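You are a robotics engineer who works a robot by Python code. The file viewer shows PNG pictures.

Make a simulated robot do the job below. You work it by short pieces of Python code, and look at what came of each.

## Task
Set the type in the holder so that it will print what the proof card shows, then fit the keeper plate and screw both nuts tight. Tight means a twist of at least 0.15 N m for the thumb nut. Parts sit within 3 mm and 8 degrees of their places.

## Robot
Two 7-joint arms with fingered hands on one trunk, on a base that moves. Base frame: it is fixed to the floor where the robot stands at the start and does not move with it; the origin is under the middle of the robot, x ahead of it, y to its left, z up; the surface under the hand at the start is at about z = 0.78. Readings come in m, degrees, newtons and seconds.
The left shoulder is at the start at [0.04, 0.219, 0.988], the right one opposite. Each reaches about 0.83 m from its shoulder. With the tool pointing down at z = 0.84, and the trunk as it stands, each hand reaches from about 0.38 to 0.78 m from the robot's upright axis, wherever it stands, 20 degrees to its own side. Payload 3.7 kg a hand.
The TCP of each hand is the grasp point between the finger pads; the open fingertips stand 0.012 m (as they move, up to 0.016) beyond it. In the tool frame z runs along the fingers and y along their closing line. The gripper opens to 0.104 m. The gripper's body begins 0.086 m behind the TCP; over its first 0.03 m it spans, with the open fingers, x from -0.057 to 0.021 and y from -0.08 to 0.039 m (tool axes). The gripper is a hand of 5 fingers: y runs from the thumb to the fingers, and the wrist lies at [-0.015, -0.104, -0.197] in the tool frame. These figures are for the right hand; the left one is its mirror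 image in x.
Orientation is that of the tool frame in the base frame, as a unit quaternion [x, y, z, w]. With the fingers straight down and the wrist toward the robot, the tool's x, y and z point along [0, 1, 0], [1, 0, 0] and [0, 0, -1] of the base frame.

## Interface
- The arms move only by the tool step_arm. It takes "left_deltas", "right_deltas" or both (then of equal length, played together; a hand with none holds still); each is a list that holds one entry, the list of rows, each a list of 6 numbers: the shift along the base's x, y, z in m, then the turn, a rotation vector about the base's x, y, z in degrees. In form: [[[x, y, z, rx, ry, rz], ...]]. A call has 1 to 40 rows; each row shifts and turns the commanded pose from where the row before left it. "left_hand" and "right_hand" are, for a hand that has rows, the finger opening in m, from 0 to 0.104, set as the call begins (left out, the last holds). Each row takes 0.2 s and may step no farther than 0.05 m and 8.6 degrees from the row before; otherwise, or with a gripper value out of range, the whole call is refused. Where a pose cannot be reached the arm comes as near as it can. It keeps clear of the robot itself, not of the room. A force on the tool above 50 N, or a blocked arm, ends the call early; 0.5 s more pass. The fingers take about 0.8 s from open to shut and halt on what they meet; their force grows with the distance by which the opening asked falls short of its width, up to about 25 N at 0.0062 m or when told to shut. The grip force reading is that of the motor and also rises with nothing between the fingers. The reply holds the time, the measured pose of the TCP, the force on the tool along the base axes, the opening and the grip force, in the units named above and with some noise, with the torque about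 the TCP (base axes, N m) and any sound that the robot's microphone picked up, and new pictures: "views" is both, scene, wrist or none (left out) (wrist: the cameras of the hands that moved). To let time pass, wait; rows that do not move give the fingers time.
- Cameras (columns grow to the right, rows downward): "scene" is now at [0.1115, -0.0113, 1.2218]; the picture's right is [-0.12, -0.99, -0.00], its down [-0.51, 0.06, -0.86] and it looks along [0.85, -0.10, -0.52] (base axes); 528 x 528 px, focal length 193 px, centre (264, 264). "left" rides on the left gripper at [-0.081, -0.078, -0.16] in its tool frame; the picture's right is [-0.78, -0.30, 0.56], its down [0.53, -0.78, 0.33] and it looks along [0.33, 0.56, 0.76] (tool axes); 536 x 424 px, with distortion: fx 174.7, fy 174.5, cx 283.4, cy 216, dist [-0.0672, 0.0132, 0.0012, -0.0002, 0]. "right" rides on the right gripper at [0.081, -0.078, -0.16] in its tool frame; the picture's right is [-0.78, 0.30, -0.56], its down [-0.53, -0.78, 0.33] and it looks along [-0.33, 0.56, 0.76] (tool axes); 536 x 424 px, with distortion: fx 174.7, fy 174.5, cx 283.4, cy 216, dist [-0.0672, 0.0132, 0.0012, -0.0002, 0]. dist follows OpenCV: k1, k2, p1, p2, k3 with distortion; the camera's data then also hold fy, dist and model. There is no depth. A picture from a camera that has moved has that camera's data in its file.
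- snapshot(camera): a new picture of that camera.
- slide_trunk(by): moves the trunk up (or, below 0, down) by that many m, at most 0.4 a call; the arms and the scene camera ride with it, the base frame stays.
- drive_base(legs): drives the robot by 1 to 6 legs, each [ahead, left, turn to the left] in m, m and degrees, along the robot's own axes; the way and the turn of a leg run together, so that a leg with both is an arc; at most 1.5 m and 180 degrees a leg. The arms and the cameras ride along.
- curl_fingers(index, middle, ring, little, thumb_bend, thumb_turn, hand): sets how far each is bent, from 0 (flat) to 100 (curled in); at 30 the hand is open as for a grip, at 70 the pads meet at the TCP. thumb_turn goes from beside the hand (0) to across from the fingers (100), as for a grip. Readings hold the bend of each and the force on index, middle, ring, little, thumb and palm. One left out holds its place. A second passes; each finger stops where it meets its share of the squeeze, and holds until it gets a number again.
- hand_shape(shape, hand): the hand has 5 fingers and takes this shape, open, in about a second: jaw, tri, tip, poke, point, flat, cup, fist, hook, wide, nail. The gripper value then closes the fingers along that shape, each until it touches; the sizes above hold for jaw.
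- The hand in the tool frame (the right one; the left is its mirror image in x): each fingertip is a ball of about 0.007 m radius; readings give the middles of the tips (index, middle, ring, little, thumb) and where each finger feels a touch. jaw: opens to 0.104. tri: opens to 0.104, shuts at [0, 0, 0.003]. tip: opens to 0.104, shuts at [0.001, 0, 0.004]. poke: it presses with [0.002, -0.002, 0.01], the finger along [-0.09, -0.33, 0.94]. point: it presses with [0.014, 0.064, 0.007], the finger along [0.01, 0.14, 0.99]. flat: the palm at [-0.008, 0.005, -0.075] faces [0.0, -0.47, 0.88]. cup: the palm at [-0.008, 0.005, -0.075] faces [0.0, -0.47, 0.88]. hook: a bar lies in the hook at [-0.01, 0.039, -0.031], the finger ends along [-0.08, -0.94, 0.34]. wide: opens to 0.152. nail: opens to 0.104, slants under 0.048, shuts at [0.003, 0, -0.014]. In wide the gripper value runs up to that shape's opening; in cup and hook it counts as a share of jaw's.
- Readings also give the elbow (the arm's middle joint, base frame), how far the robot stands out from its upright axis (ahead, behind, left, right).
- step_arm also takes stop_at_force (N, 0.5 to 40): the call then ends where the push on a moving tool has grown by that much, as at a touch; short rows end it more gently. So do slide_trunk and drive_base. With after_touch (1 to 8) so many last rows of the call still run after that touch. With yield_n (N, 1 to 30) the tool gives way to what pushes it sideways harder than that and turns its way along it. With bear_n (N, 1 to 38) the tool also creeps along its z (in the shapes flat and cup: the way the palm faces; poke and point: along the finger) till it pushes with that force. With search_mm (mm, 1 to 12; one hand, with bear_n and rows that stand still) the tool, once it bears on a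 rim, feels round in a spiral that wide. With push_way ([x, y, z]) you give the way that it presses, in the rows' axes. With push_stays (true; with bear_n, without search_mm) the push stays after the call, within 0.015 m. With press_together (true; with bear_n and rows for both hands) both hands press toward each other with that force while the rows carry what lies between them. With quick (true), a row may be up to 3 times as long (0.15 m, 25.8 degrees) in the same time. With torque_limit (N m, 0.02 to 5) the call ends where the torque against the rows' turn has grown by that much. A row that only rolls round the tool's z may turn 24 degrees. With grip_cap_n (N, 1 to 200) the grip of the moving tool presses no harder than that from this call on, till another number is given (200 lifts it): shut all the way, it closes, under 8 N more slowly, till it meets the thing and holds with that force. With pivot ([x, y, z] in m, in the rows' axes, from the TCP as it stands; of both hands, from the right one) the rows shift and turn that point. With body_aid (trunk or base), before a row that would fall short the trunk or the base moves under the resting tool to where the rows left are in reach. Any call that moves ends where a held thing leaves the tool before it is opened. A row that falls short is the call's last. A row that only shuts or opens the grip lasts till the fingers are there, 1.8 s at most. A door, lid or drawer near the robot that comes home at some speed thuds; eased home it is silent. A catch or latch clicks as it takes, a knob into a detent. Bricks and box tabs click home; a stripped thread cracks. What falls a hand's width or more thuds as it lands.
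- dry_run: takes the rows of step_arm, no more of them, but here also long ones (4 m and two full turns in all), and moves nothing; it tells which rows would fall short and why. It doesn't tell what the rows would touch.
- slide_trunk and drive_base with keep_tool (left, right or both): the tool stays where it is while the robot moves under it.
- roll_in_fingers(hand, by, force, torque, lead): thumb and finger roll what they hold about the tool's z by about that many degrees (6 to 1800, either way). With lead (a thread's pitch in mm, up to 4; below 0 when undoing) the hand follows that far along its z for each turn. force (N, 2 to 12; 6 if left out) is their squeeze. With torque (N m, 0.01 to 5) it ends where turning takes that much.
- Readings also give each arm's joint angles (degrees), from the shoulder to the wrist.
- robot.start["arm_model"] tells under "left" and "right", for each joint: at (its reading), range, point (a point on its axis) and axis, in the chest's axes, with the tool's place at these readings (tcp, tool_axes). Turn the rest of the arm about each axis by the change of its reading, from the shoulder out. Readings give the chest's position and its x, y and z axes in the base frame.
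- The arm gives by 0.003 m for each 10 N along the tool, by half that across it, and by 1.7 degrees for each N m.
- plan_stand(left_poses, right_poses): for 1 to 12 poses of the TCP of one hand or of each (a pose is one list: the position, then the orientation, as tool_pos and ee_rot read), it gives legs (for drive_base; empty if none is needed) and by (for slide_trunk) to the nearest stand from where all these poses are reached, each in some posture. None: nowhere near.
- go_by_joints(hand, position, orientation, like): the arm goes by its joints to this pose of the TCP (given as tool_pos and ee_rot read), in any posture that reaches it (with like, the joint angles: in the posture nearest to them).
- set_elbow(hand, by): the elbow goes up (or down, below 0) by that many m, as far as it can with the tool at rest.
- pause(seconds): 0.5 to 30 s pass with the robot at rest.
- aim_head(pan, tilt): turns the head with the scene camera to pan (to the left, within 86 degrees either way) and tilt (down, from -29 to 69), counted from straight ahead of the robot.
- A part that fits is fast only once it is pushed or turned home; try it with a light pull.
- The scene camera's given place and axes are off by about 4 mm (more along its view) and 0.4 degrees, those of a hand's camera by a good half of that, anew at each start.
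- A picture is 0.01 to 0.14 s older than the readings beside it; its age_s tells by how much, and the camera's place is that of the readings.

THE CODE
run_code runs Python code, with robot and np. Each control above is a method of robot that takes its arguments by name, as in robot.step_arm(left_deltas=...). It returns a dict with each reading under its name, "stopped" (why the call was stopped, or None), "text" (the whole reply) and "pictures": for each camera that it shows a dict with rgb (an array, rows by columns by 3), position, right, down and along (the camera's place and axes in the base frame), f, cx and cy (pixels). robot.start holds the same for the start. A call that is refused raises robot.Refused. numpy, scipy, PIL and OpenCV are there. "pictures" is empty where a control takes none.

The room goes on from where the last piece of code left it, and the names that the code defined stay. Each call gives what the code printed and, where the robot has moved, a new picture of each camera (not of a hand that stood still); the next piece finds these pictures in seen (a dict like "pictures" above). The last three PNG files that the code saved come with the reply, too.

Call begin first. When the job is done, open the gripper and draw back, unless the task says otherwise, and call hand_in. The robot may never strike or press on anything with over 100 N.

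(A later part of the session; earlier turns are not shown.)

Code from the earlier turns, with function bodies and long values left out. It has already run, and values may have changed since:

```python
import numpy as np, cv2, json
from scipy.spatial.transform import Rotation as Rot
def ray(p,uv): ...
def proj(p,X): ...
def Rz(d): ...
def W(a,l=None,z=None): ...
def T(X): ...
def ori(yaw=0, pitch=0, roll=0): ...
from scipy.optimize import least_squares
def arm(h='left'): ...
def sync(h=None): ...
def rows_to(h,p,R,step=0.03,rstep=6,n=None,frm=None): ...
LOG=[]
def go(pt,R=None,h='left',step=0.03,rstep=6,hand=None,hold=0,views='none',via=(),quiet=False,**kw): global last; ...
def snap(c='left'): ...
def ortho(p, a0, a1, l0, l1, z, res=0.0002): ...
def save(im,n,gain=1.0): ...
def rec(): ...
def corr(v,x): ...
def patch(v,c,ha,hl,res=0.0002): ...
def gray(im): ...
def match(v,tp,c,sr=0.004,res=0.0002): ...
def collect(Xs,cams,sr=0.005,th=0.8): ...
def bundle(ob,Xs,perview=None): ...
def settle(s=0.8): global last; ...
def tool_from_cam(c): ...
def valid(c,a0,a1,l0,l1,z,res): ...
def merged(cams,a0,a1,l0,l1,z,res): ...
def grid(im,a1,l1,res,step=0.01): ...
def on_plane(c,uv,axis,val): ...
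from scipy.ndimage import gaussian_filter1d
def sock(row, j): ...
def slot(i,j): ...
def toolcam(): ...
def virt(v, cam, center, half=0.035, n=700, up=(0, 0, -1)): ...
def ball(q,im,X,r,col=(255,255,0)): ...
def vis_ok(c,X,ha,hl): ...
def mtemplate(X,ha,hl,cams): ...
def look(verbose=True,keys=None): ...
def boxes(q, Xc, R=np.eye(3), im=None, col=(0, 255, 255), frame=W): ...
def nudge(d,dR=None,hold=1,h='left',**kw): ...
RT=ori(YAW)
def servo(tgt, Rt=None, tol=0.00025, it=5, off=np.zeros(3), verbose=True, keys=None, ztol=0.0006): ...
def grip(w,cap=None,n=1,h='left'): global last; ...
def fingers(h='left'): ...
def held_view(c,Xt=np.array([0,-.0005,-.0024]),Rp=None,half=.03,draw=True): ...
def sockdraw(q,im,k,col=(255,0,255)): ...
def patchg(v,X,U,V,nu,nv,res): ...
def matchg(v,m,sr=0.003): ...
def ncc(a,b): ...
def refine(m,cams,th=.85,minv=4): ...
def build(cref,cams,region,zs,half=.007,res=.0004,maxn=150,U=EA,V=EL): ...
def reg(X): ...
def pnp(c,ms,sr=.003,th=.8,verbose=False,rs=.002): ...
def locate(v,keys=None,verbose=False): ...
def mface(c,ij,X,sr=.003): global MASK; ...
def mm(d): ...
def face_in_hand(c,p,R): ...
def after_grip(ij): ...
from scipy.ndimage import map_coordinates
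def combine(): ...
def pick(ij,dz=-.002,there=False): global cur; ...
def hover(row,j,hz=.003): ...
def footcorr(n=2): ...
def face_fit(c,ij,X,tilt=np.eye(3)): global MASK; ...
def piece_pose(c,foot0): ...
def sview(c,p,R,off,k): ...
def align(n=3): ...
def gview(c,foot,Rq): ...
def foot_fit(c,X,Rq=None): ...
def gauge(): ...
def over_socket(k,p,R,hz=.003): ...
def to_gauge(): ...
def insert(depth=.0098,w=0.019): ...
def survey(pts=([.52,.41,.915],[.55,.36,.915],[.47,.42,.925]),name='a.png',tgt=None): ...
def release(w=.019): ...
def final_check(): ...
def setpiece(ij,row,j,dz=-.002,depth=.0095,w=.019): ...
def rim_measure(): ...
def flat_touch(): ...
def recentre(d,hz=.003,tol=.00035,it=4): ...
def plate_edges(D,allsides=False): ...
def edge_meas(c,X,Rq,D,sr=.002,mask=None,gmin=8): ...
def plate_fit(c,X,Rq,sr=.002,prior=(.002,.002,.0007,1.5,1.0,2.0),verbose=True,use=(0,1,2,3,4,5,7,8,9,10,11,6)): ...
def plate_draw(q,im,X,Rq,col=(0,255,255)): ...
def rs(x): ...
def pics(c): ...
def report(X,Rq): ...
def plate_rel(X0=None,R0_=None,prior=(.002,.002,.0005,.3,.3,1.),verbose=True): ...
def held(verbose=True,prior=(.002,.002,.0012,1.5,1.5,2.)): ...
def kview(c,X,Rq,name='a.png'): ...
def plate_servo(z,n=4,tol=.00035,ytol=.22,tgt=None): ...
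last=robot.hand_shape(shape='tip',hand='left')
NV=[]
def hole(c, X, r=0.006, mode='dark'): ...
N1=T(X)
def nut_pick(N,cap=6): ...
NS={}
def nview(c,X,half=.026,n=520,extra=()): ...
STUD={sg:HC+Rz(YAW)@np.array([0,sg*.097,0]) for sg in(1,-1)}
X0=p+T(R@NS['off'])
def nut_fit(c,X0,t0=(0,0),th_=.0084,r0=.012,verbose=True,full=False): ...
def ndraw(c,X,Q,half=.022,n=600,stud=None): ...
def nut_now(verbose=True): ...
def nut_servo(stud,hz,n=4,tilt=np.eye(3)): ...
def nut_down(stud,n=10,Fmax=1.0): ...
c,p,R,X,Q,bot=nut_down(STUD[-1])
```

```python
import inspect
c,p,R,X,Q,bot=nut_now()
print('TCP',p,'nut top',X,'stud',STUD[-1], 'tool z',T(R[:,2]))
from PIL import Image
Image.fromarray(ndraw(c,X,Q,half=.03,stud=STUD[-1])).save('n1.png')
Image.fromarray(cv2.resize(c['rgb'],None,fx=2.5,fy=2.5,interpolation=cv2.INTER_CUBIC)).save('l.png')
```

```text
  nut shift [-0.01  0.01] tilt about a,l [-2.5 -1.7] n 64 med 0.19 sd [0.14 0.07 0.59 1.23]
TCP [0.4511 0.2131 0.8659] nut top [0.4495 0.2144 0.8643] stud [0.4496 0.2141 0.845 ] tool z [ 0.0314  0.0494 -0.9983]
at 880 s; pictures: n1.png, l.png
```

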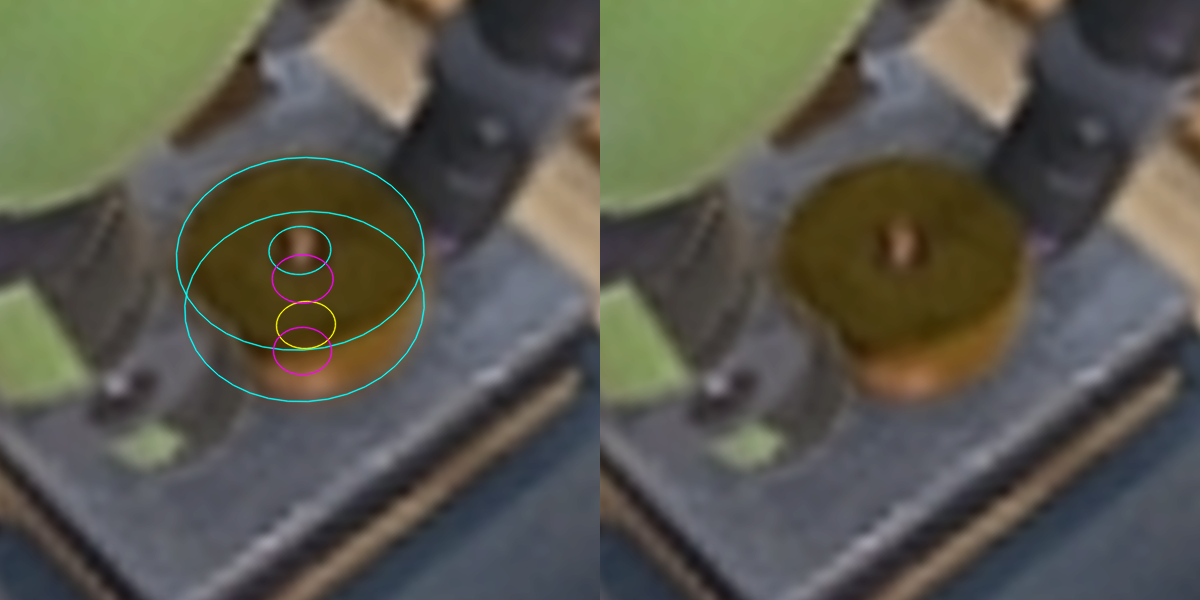

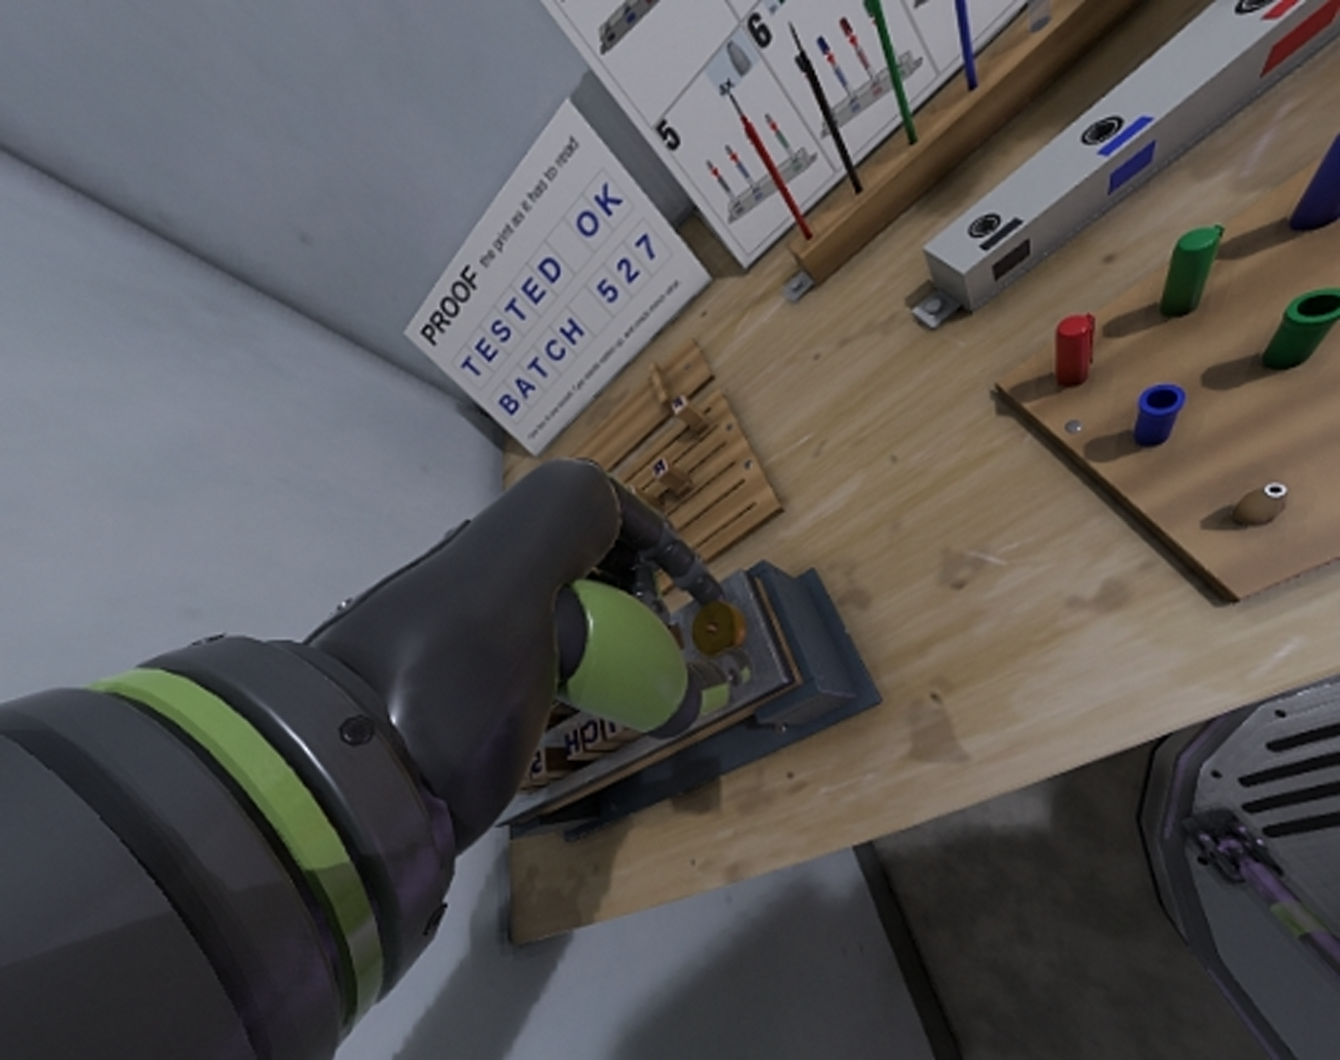

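```python
grip(0.031);fingers();settle(.5)
c,p,R=look(False);X,Q,bot=nut_fit(c,X);print('TCP',p,'nut',X, last.get('sound'))
S=STUD[-1].copy()
c,p,R=servo([S[0],S[1],0.8645],RT,it=3)
X,Q,bot=nut_fit(c,X,full=True);print('TCP',p,'nut',X);fingers()
Image.fromarray(ndraw(c,X,Q,half=.03,stud=STUD[-1])).save('n1.png')
```

```text
w 0.0304 g 0.1 ff [0.1, 0.0, 0.0, 0.0, 0.0, 0.1] tips [0.0002, 0.0227, 0.0046] [0.0004, -0.0229, 0.0029] F [ 0.2 -0.5 -0.3] {}
  nut shift [-0.19  0.15] tilt about a,l [-1.8 -0.6] n 65 med 0.21 sd [0.17 0.08 0.71 1.35]
TCP [0.4509 0.2135 0.8656] nut [0.4493 0.2145 0.8643] None
  servo 0 err [-1.27  0.65 -1.08] rot [-2.83  1.82  0.12]
  servo 1 err [-0.31  0.08  0.04] rot [-0.31 -0.17  0.14]
  servo 2 err [ 0.01 -0.06  0.01] rot [ 0.19 -0.24 -0.37]
  nut shift [-0.46 -0.05] tilt about a,l [-2.3 -4.9] n 98 med 0.22 sd [0.09 0.1  0.95 0.99]
TCP [0.4496 0.2142 0.8645] nut [0.4489 0.2145 0.8643]
  w 0.031 g 0.0 ff [0.1, 0.1, 0.1, 0.0, 0.1, 0.0] tips [0.0002, 0.0227, 0.0046] [0.0004, -0.0229, 0.0029] F [ 0.1 -0.  -0.2] {}
at 884 s; pictures: scene, left, n1.png
```

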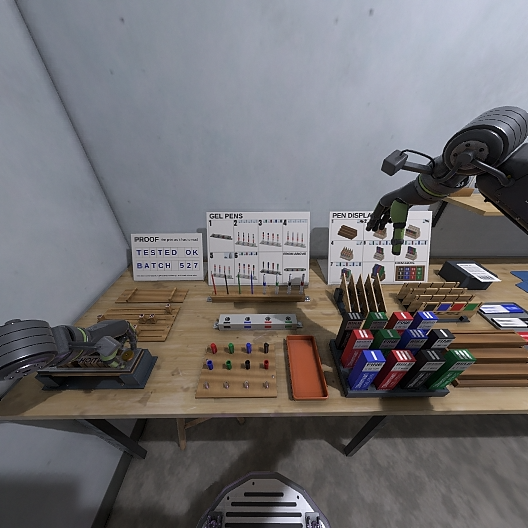

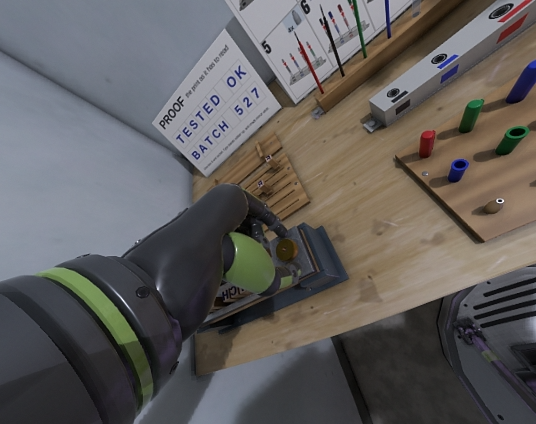

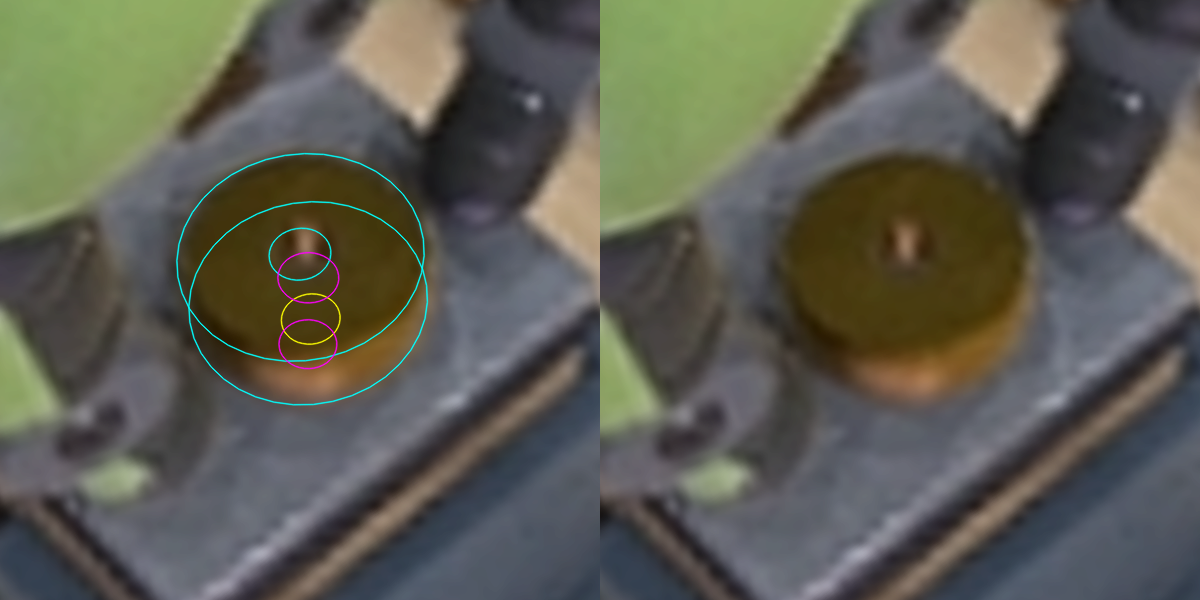

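```python
nudge([0,0,-.001],grip_cap_n=200);settle(.5)
c,p,R=look(True)
def roll(by,h='left',**kw):
    global last
    last=robot.roll_in_fingers(hand=h,by=by,**kw);LOG.append(last['text'])
    sync(h)
    for k,v in last.items():
        if k in('text','pictures') or k.startswith('right' if h=='left' else 'left') or k.startswith(('chest','stands','trunk','robot','head')): continue
        print('  ',k,v)
    return last
roll(120,force=5,torque=0.06,lead=1.0)
print(last['text'][-400:])
c,p,R=look(True);X,Q,bot=nut_fit(c,X);print(X)
Image.fromarray(ndraw(c,X,Q,half=.03,stud=STUD[-1])).save('n1.png')
```

```text
n 49 med 0.09 nbad 1 dx [ 0.02 -0.47 -1.16] dr [-0.11  0.01  0.04]
  vis pos [449.27 214.52 863.43] -cmd [ 1.17  1.25 -0.21] ypr [ 0.77 -0.21 -0.23]
   stopped None
   t 897.8
   left_tool_pos [0.4892, -0.0937, 0.8634]
   left_ee_rot [0.889, 0.458, -0.003, -0.002]
   left_contact_force [0.0, -0.2, 0.4]
   left_mean force [0.35, -0.57, -0.01]
   left_torque [0.01, 0.0, -0.02]
   left_gripper_width 0.0296
   left_grasp_force 0.0
   left_shape tip
   left_bend [58.0, 94.0, 95.0, 96.0, 57.0, 100.0]
   left_finger forces [0.0, 0.0, 0.0, 0.0, 0.1, 0.0]
   left_fingertips [[-0.0017, 0.0225, 0.0038], [0.0094, -0.0039, -0.0475], [0.0243, -0.0076, -0.0562], [0.0365, -0.0082, -0.0626], [0.0004, -0.0229, 0.0029]]
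   left_joint angles [50.4, 94.4, -59.5, 137.6, 55.1, -57.9, 56.2]
   left_elbow [0.3495, 0.2634, 1.1043]
   fingers rolled 119.0
   strokes 5
, -67.7, 95.9, -103.1, 94.2, -141.4]
right_elbow: [-0.0945, -0.6545, 1.1456]
trunk travel left (down, up): [-0.329, 0.143]
robot x, y, heading: [-0.0031, -0.1452, -36.7]
stands out: [0.596, 0.385, 0.605, 0.54]
chest position: [-0.0048, -0.144, 1.0927]
chest axes: [[0.803, -0.596, -0.0008], [0.596, 0.803, -0.0004], [0.0009, -0.0002, 1.0]]
head pan, tilt: [0.0, 35.1]
fingers rolled: 119.0
strokes: 5
  n 59 med 0.1 nbad 2 dx [-0.31  0.24 -0.07] dr [-0.09 -0.07 -0.02]
  vis pos [449.29 214.19 862.87] -cmd [-0.44  0.09 -0.53] ypr [ 0.77 -0.18 -0.23]
  nut shift [ 0.16 -0.07] tilt about a,l [-0.7 -0.6] n 65 med 0.2 sd [0.18 0.08 0.77 1.56]
[0.449  0.2144 0.8643]
at 898 s; pictures: scene, n1.png
```

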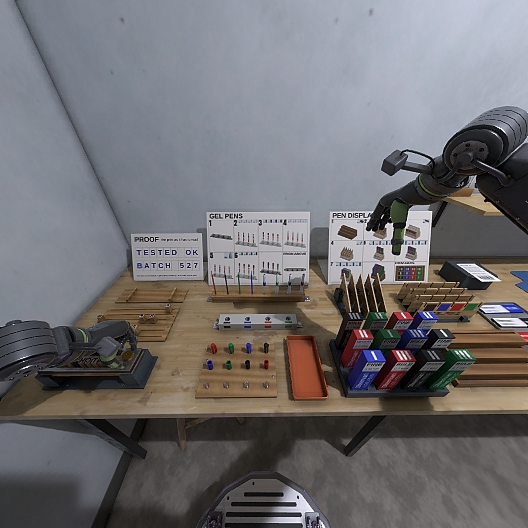

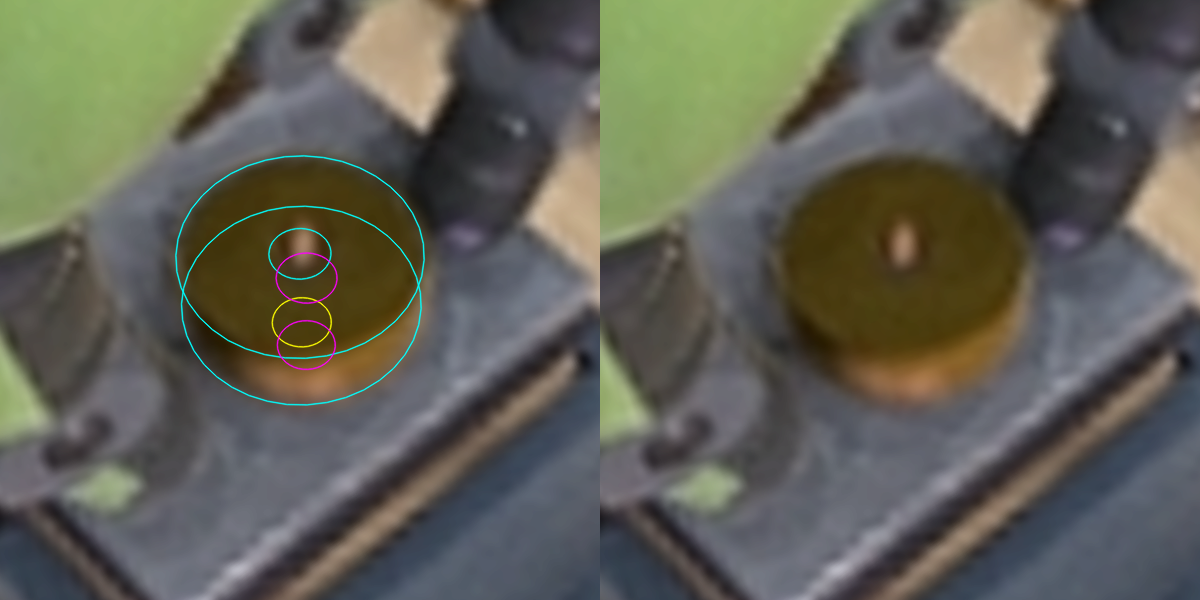

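```python
def nut_h(c,S,z0):
    # height of the nut top with its axis taken at the stud
    z=z0
    for i in range(3):
        X,Q,bot=nut_fit(c,np.array([S[0],S[1],z]),verbose=False)
        C=T(c['position']);v=X-C;t=((S[:2]-C[:2])@v[:2])/(v[:2]@v[:2]);P=C+t*v;z=P[2]
    print('  nut top z %.2f'%(z*1000),'side',mm(P[:2]-S[:2]),'tilt',Rot.from_matrix(Q).as_rotvec(degrees=True)[:2].round(1))
    return np.array([S[0],S[1],z]),Q
X,Q=nut_h(c,S,.8643)
nudge([0.0003,0,.001]);settle(.5)
c,p,R=look(True);X,Q=nut_h(c,S,X[2])
roll(360,force=5,torque=0.06,lead=1.0)
c,p,R=look(True);X,Q=nut_h(c,S,X[2]-.0005)
Image.fromarray(ndraw(c,X,Q,half=.03,stud=STUD[-1])).save('n1.png')
```

```text
nut top z 864.12 side [-0.49  0.44] tilt [-0.6 -0.7]
  n 54 med 0.1 nbad 1 dx [-0.63 -0.56 -0.9 ] dr [-0.06  0.01  0.03]
  vis pos [449.7  213.76 864.05] -cmd [-0.33 -0.34 -0.35] ypr [ 0.76 -0.18 -0.22]
  nut top z 863.83 side [-0.6   0.53] tilt [-1.2 -2.7]
   stopped None
   t 923.9
   left_tool_pos [0.4889, -0.0936, 0.8626]
   left_ee_rot [0.889, 0.458, -0.003, -0.001]
   left_contact_force [0.0, 0.2, -0.7]
   left_mean force [0.56, -0.12, 0.18]
   left_torque [-0.01, 0.01, 0.0]
   left_gripper_width 0.0272
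   left_grasp_force 0.1
   left_shape tip
   left_bend [59.0, 94.0, 96.0, 98.0, 58.0, 100.0]
   left_finger forces [0.1, 0.0, 0.1, 0.1, 0.0, 0.0]
   left_fingertips [[-0.0016, 0.0205, 0.0044], [0.0078, -0.004, -0.0487], [0.0259, -0.0069, -0.0568], [0.0373, -0.0073, -0.0638], [0.0006, -0.0228, 0.0026]]
   left_joint angles [50.4, 94.3, -59.5, 137.6, 55.1, -58.0, 56.3]
   left_elbow [0.3495, 0.2634, 1.1043]
   fingers rolled 359.0
   strokes 11
  n 55 med 0.11 nbad 0 dx [-0.58 -0.74  0.32] dr [-0.07  0.01  0.07]
  vis pos [449.45 213.92 863.04] -cmd [ 0.02 -0.08  0.44] ypr [ 0.77 -0.18 -0.24]
  nut top z 862.85 side [-0.45  0.4 ] tilt [-1.2 -0.6]
at 924 s; pictures: scene, n1.png
```

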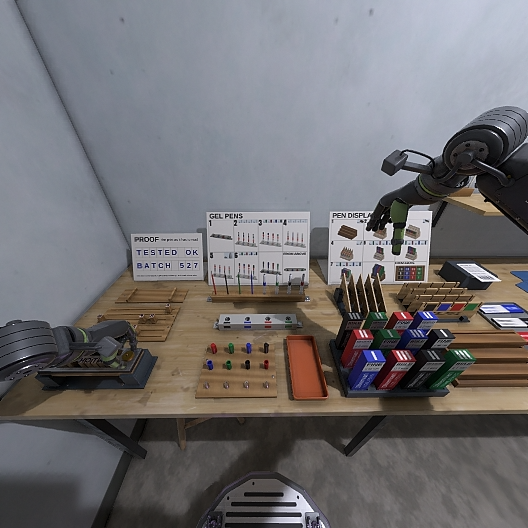

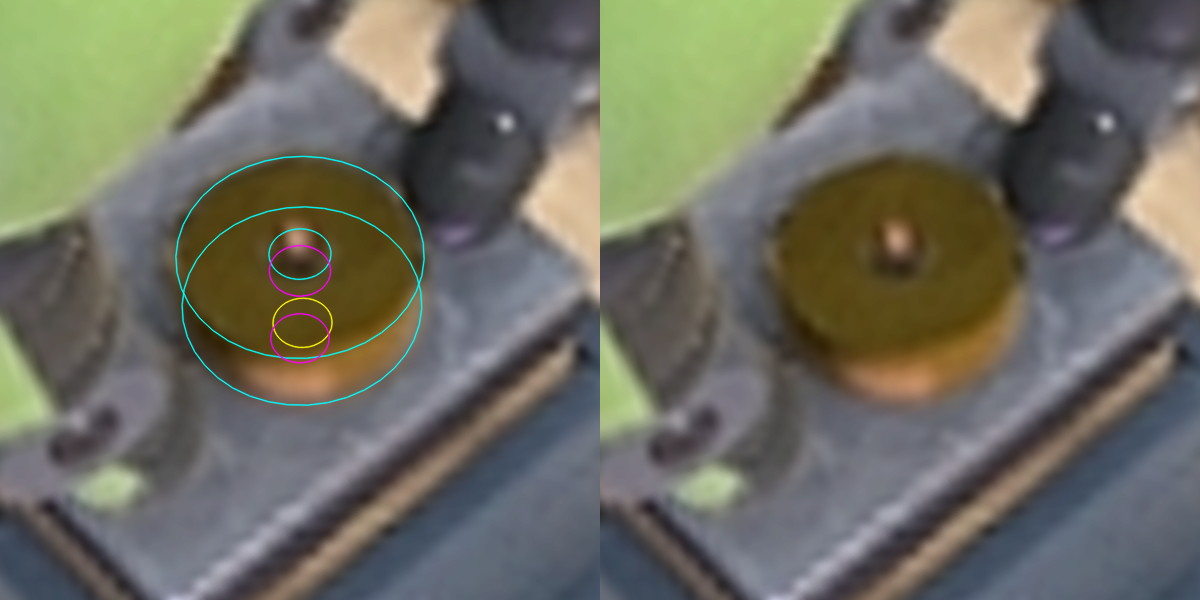

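```python
def roll(by,h='left',**kw):
    global last
    last=robot.roll_in_fingers(hand=h,by=by,**kw);LOG.append(last['text'])
    sync(h)
    print('  roll',{k:v for k,v in last.items() if not(k in('text','pictures') or k.startswith(('right','left','chest','stands','trunk','robot','head')))},'F',T(last[h+'_contact_force']).round(1),'tq',last[h+'_torque'],'w',last[h+'_gripper_width'])
    return last
S1=np.array([.4493,.2143,.845])
for k in range(3):
    c,p,R=look(False)
    e=np.array([S1[0],S1[1],max(.8630,X[2]+.0003)])-p
    if np.abs(e).max()>.0005: nudge(e);settle(.5)
    roll(360,force=5,torque=0.06,lead=1.0)
    c,p,R=look(True);X,Q=nut_h(c,S,X[2]-.0008)
    if last['stopped'] or last['fingers rolled']<340: break
Image.fromarray(ndraw(c,X,Q,half=.03,stud=STUD[-1])).save('n1.png')
```

```text
roll {'stopped': None, 't': 948.3, 'fingers rolled': 357.0, 'strokes': 11} F [-0.9 -0.3  1.3] tq [-0.02, 0.02, 0.0] w 0.0255
  n 56 med 0.11 nbad 2 dx [-0.66 -0.77  0.18] dr [-0.07 -0.01  0.07]
  vis pos [449.42 213.69 862.59] -cmd [-0.05 -0.09  0.39] ypr [ 0.77 -0.18 -0.19]
  nut top z 861.33 side [-0.51  0.45] tilt [-0.5 -0.4]
  roll {'stopped': 'the twist at the wrist rose to the torque asked for', 't': 964.4, 'fingers rolled': 226.0, 'strokes': 6} F [ 0.5 -1.1  1.2] tq [0.01, 0.05, 0.01] w 0.0266
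  n 58 med 0.1 nbad 1 dx [-1.01 -0.47 -0.45] dr [ 0.03 -0.1  -0.02]
  vis pos [449.8  214.06 862.13] -cmd [-1.31 -0.18  0.43] ypr [ 0.75 -0.37  0.14]
  nut top z 861.03 side [-0.28  0.25] tilt [-2.6 -2. ]
at 964 s; pictures: scene, n1.png
```

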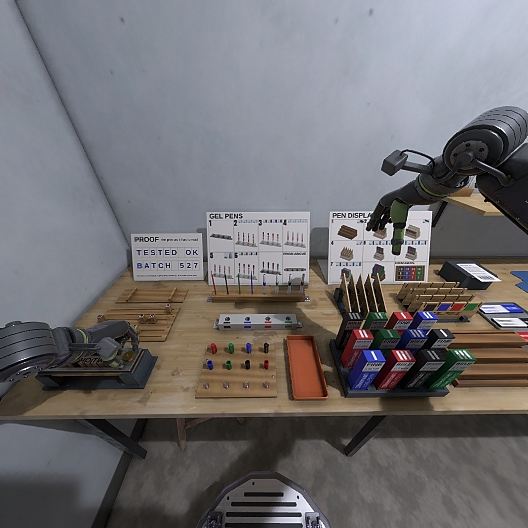

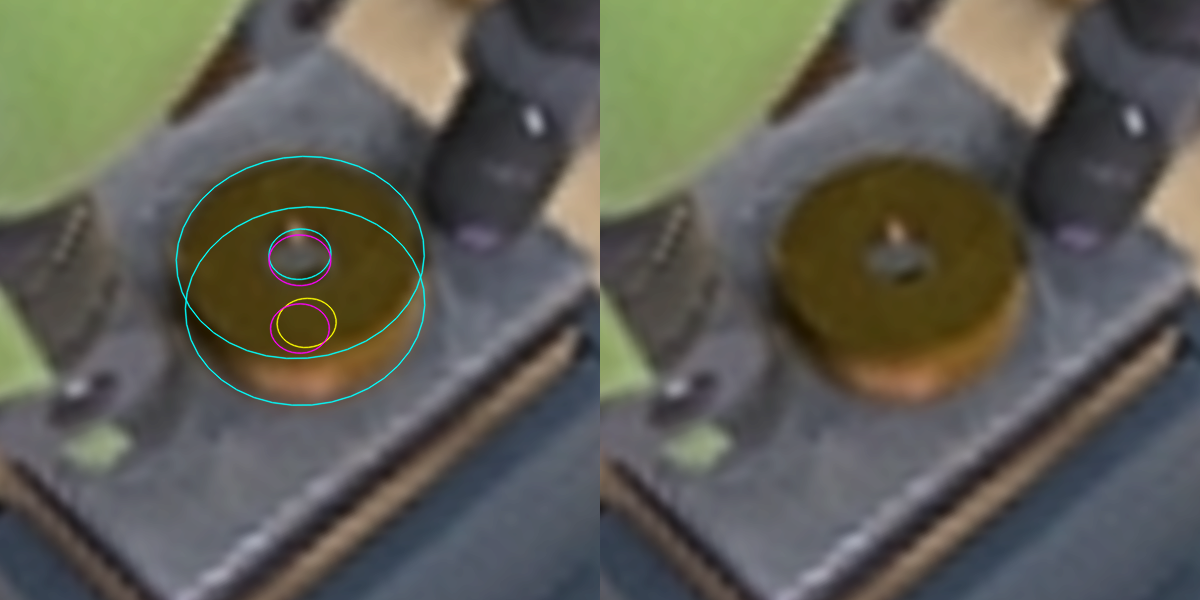

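```python
nudge([-.0003,0.0002,.0002]);settle(.5)
c,p,R=look(True)
roll(180,force=10,torque=0.22,lead=1.25)
print(last['text'].split('left_joint')[0]);print(last['text'][-250:])
c,p,R=look(True);X,Q=nut_h(c,S,X[2]-.0003)
Image.fromarray(ndraw(c,X,Q,half=.04,stud=STUD[-1])).save('n1.png')
```

```text
n 57 med 0.09 nbad 1 dx [-1.02 -0.46 -0.3 ] dr [ 0.01 -0.08 -0.02]
  vis pos [449.7  214.18 862.07] -cmd [-1.11 -0.26  0.17] ypr [ 0.76 -0.36  0.13]
  roll {'stopped': None, 't': 984.3, 'fingers rolled': 179.0, 'strokes': 8} F [ 0.3 -1.1  0.9] tq [-0.03, -0.03, 0.01] w 0.0264
t: 984.3
left_tool_pos: [0.489, -0.095, 0.8628]
left_ee_rot: [0.89, 0.457, -0.001, 0.002]
left_contact_force: [-0.4, -1.1, 0.9]
left_mean force: [0.04, -0.75, 0.69]
left_torque: [-0.03, -0.03, 0.01]
left_gripper_width: 0.0264
left_grasp_force: 0.1
left_shape: tip
left_bend: [59.0, 94.0, 96.0, 97.0, 60.0, 100.0]
left_finger forces: [0.7, 0.1, 0.0, 0.1, 0.1, 0.0]
left_fingertips: [[-0.0012, 0.0195, 0.0033], [0.0081, -0.0026, -0.0495], [0.025, -0.0075, -0.0572], [0.0352, -0.0069, -0.0627], [0.0004, -0.0222, 0.0022]]
left_touch: [[-0.0045, 0.0216, 0.0132], -, -, -, -]

31, -0.1452, -36.7]
stands out: [0.596, 0.385, 0.605, 0.54]
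chest position: [-0.0048, -0.144, 1.0927]
chest axes: [[0.803, -0.596, -0.0008], [0.596, 0.803, -0.0003], [0.0008, -0.0002, 1.0]]
head pan, tilt: [0.0, 35.1]
fingers rolled: 179.0
strokes: 8
  n 57 med 0.12 nbad 3 dx [-1.06 -0.36 -0.4 ] dr [ 0.   -0.09 -0.02]
  vis pos [449.85 214.84 862.23] -cmd [-0.49  1.91 -0.57] ypr [ 0.76 -0.36  0.17]
  nut top z 861.10 side [-0.36  0.33] tilt [-1.9  0.8]
at 984 s; pictures: scene, n1.png
```

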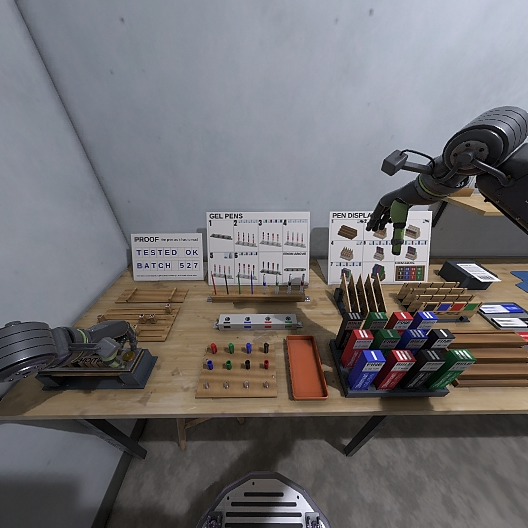

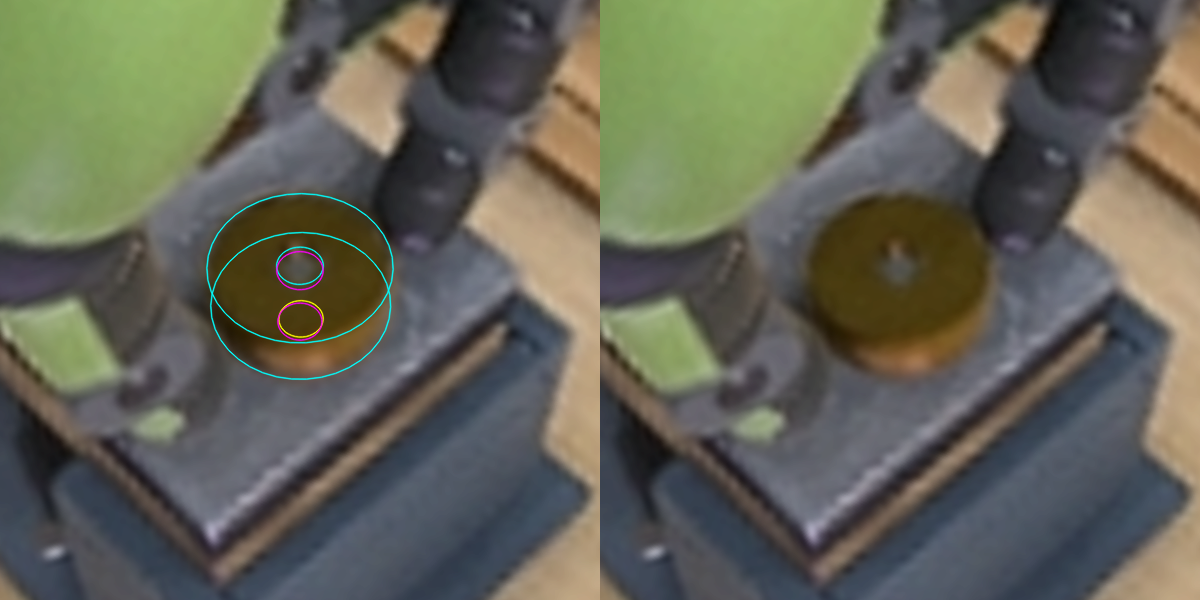

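```python
grip(0.031);settle(.5)
c,p,R=servo([S1[0],S1[1],0.8630],RT,it=3,ztol=.0004)
def tq(n=6,h='left'):
    t=[];F=[]
    for i in range(n):
        settle(.5);t.append(last[h+'_torque']);F.append(last[h+'_mean force'])
    return np.mean(t,0),np.mean(F,0)
t0,F0=tq();print('free',t0.round(3),F0.round(2))
grip(0.0,cap=20,n=2);fingers()
t1,F1=tq();print('gripped',t1.round(3),F1.round(2));fingers()
c,p,R=look(True);X,Q=nut_h(c,S,X[2])
Image.fromarray(ndraw(c,X,Q,half=.04,stud=STUD[-1])).save('n1.png')
```

```text
servo 0 err [-0.59 -0.42  0.92] rot [ 0.36  0.13 -0.35]
  servo 1 err [-0.3   0.18 -0.24] rot [-0.14  0.08  0.14]
  servo 2 err [ 0.04 -0.13 -0.15] rot [-0.14  0.1   0.14]
free [-0.008 -0.007  0.02 ] [-0.05  0.07  0.09]
  w 0.0167 g 20.4 ff [20.0, 0.0, 0.0, 0.0, 19.4, 0.1] tips [-0.0001, 0.0163, 0.0039] [0.0005, -0.0169, 0.0032] F [0.7 0.2 1. ] {'left_touch': [[0.0008, 0.0119, 0.0042], None, None, None, [0.0004, -0.0128, 0.003]]}
gripped [-0.02  -0.023 -0.038] [ 0.29 -0.81  0.13]
  w 0.0166 g 19.5 ff [19.8, 0.0, 0.0, 0.1, 18.8, 0.1] tips [-0.0001, 0.0163, 0.0039] [0.0003, -0.0175, 0.0031] F [ 0.6  0.1 -0.4] {'left_touch': [[-0.0001, 0.0113, 0.0037], None, None, None, [-0.0004, -0.0129, 0.0039]]}
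  n 58 med 0.12 nbad 2 dx [ 0.55  0.39 -0.58] dr [-0.   -0.12  0.06]
  vis pos [449.55 214.59 862.76] -cmd [ 0.09  1.9  -0.73] ypr [0.17 0.12 0.12]
  nut top z 860.66 side [-0.48  0.44] tilt [-2.6 -0.9]
at 995 s; pictures: scene, left, n1.png
```

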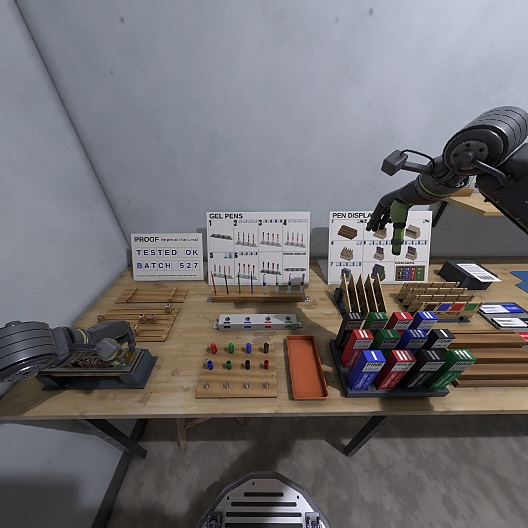

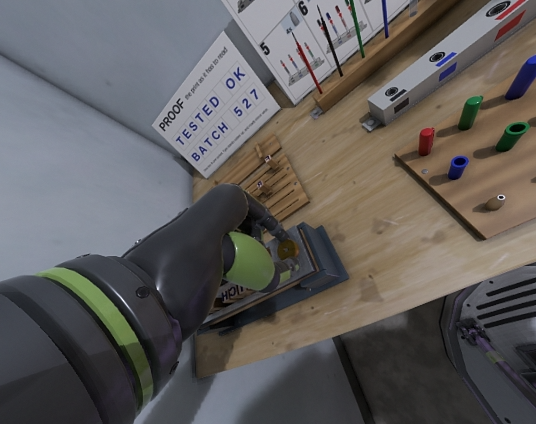

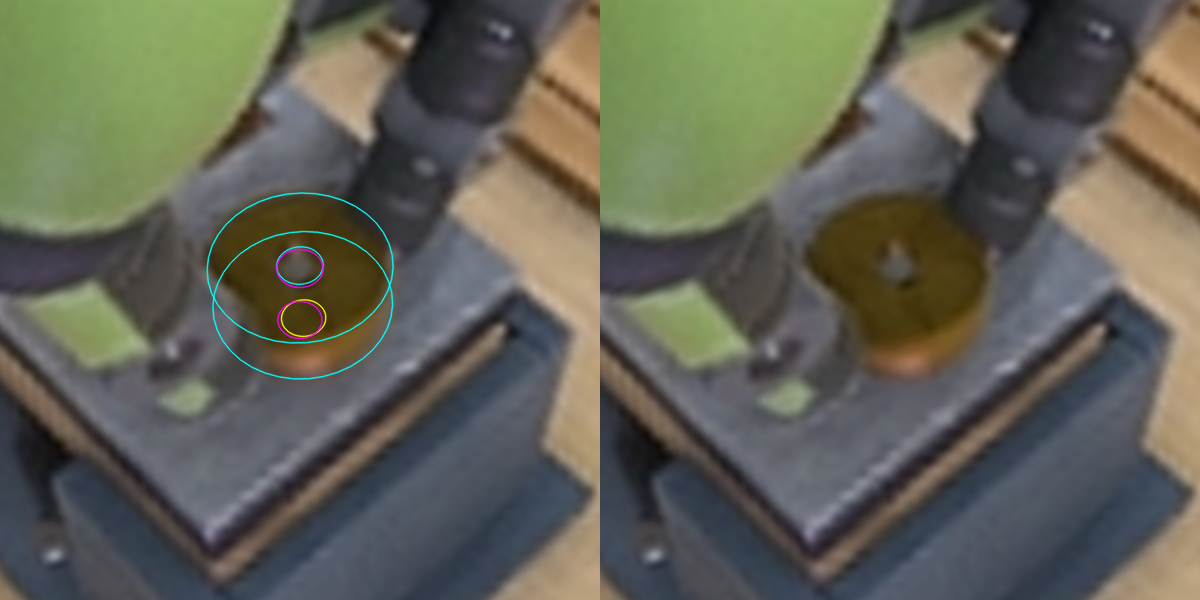

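```python
def twist(n=12,d=2.0,goal=0.22,t0z=0.0):
    out=[]
    for i in range(n):
        nudge([0,0,0],Rz(-d),hold=1)
        snd=last.get('sound')
        t,F=tq(3);out.append(t[2]-t0z)
        print('  %5.1f deg tq'%(d*(i+1)),(t-[0,0,t0z]).round(3),'F',T(F).round(1),'ff',last['left_finger forces'][::4],'x',last['left_fingertips'][0][0],last['left_fingertips'][4][0],snd,last.get('sound'),last['stopped'])
        if t[2]-t0z>goal or np.abs(F).max()>8: break
    return out
o=twist(12,2.0,0.22,t0z=0.01)
c,p,R=look(True)
Image.fromarray(ndraw(c,X,Q,half=.04,stud=STUD[-1])).save('n1.png')
```

```text
2.0 deg tq [ 0.003 -0.007 -0.033] F [ 0.8 -0.4 -0. ] ff [19.4, 18.5] x -0.0001 -0.0007 None None None
    4.0 deg tq [ 0.01   0.007 -0.02 ] F [0.7 1.3 0.1] ff [19.5, 19.1] x 0.0004 -0.0007 None None None
    6.0 deg tq [-0.027 -0.037  0.023] F [ 0.4  0.3 -0.1] ff [19.6, 19.0] x -0.0015 -0.0007 None None None
    8.0 deg tq [-0.023  0.     0.073] F [0.8 1.3 0.1] ff [19.5, 18.9] x 0.0006 -0.0007 None None None
   10.0 deg tq [ 0.01  -0.033  0.103] F [0.5 1.5 0.1] ff [19.5, 19.1] x 0.0006 -0.0007 None None None
   12.0 deg tq [-0.023 -0.027  0.097] F [ 1.3  0.1 -0. ] ff [20.2, 19.1] x -0.0001 -0.0007 None None None
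   14.0 deg tq [-0.007 -0.017  0.083] F [0.9 0.6 0.1] ff [20.0, 19.5] x -0.0001 -0.0003 None None None
   16.0 deg tq [-0.007  0.007  0.093] F [ 0.9 -0.7 -0.2] ff [19.9, 18.9] x 0.0 -0.0007 None None None
   18.0 deg tq [-0.013 -0.01   0.127] F [ 0.8 -0.7  0.1] ff [19.5, 18.6] x -0.0025 0.0002 None None None
   20.0 deg tq [-0.017 -0.017  0.113] F [ 0.6  0.5 -0.1] ff [19.2, 18.8] x -0.0025 0.0002 None None None
   22.0 deg tq [-0.017 -0.037  0.1  ] F [1.3 1.3 0.2] ff [19.1, 18.3] x -0.0025 -0.0012 None None None
   24.0 deg tq [-0.007  0.     0.11 ] F [1.4 1.2 0.1] ff [19.0, 18.2] x -0.0012 -0.0022 None None None
  n 50 med 0.11 nbad 3 dx [ 0.23  0.2  -0.4 ] dr [-0.05  0.05  0.05]
  vis pos [449.67 214.94 862.38] -cmd [ 0.22  2.25 -1.1 ] ypr [-23.6    0.1   -0.12]
at 1019 s; pictures: scene, left, n1.png
```

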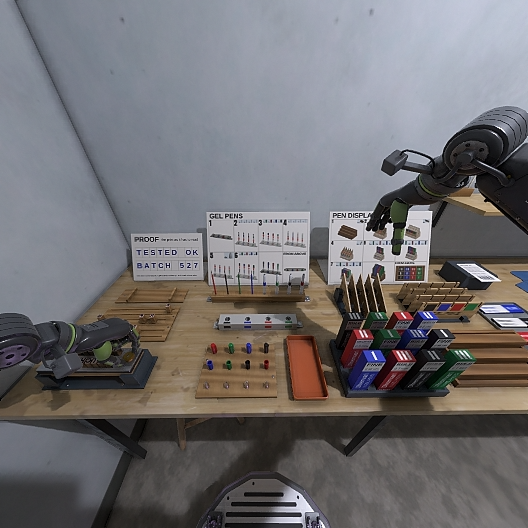

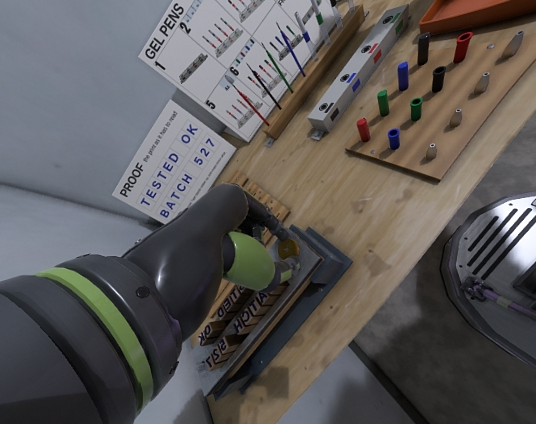

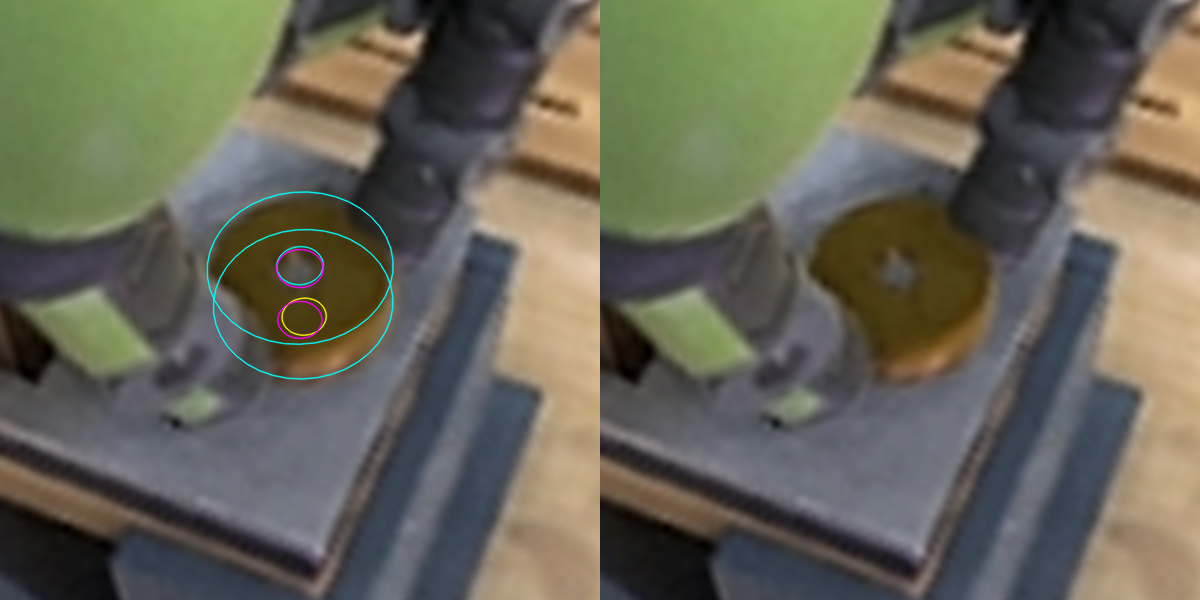

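```python
grip(0.031);t0,F0=tq();print('free',t0.round(3),F0.round(2))
nudge([0,0,.001],Rz(44),rstep=6);settle(.5)
c,p,R=servo([S1[0],S1[1],0.8630],ori(20),it=3,ztol=.0004)
t0,F0=tq();print('free',t0.round(3),F0.round(2))
grip(0.0,cap=20,n=2);fingers()
o=twist(12,4.0,0.21,t0z=t0[2])
c,p,R=look(True)
Image.fromarray(ndraw(c,X,Q,half=.04,stud=STUD[-1])).save('n1.png')
```

```text
free [-0.007 -0.005  0.   ] [ 0.08  0.01 -0.05]
  servo 0 err [ 0.22  0.28 -0.86] rot [-0.23  0.11 -0.29]
  servo 1 err [ 0.63 -0.18  0.21] rot [-0.25  0.09 -0.28]
  servo 2 err [-0.24 -0.54  0.19] rot [-0.23  0.08 -0.3 ]
  servo 3 err [-0.03  0.33  0.24] rot [-0.25  0.11 -0.25]
free [ 0.003 -0.01  -0.007] [ 0.06 -0.12  0.1 ]
  w 0.0216 g 8.9 ff [11.2, 0.0, 0.1, 0.0, 11.7, 0.0] tips [-0.001, 0.0172, 0.0026] [0.0, -0.0167, 0.0023] F [ 0.2 -0.8  0.6] {'left_touch': [[-0.0004, 0.0118, 0.003], None, None, None, [0.0001, -0.0121, 0.0024]]}
    4.0 deg tq [-0.007 -0.013  0.05 ] F [ 0.1 -1.5  0. ] ff [18.4, 19.4] x -0.0003 -0.0015 None None None
    8.0 deg tq [-0.01   0.003  0.05 ] F [-0.2 -1.8  0.1] ff [18.5, 18.9] x -0.0003 -0.0009 None None None
   12.0 deg tq [ 0.017 -0.003  0.11 ] F [-0.  -0.9  0.2] ff [18.3, 18.6] x 0.0006 -0.0009 None None None
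   16.0 deg tq [-0.023 -0.027  0.137] F [-0.1 -0.9  0.2] ff [18.1, 18.2] x -0.0022 0.0025 None None None
   20.0 deg tq [-0.007 -0.037  0.063] F [-0.2 -1.8  0.2] ff [18.5, 18.4] x 0.0005 0.0006 None None None
   24.0 deg tq [ 0.   -0.01  0.02] F [ 0.2 -0.1  0.2] ff [8.8, 8.2] x 0.0 0.0004 None None None
   28.0 deg tq [-0.06   0.06  -0.013] F [ -5.6 -14.3   0.8] ff [24.9, 0.0] x -0.0034 0.0003 None None None
  n 58 med 0.11 nbad 5 dx [ 0.9   0.98 -0.54] dr [-0.01  0.02 -0.04]
  vis pos [446.81 201.89 864.04] -cmd [ -3.26 -10.36   0.01] ypr [-8.48 -0.96 -0.29]
at 1050 s; pictures: scene, left, n1.png
```

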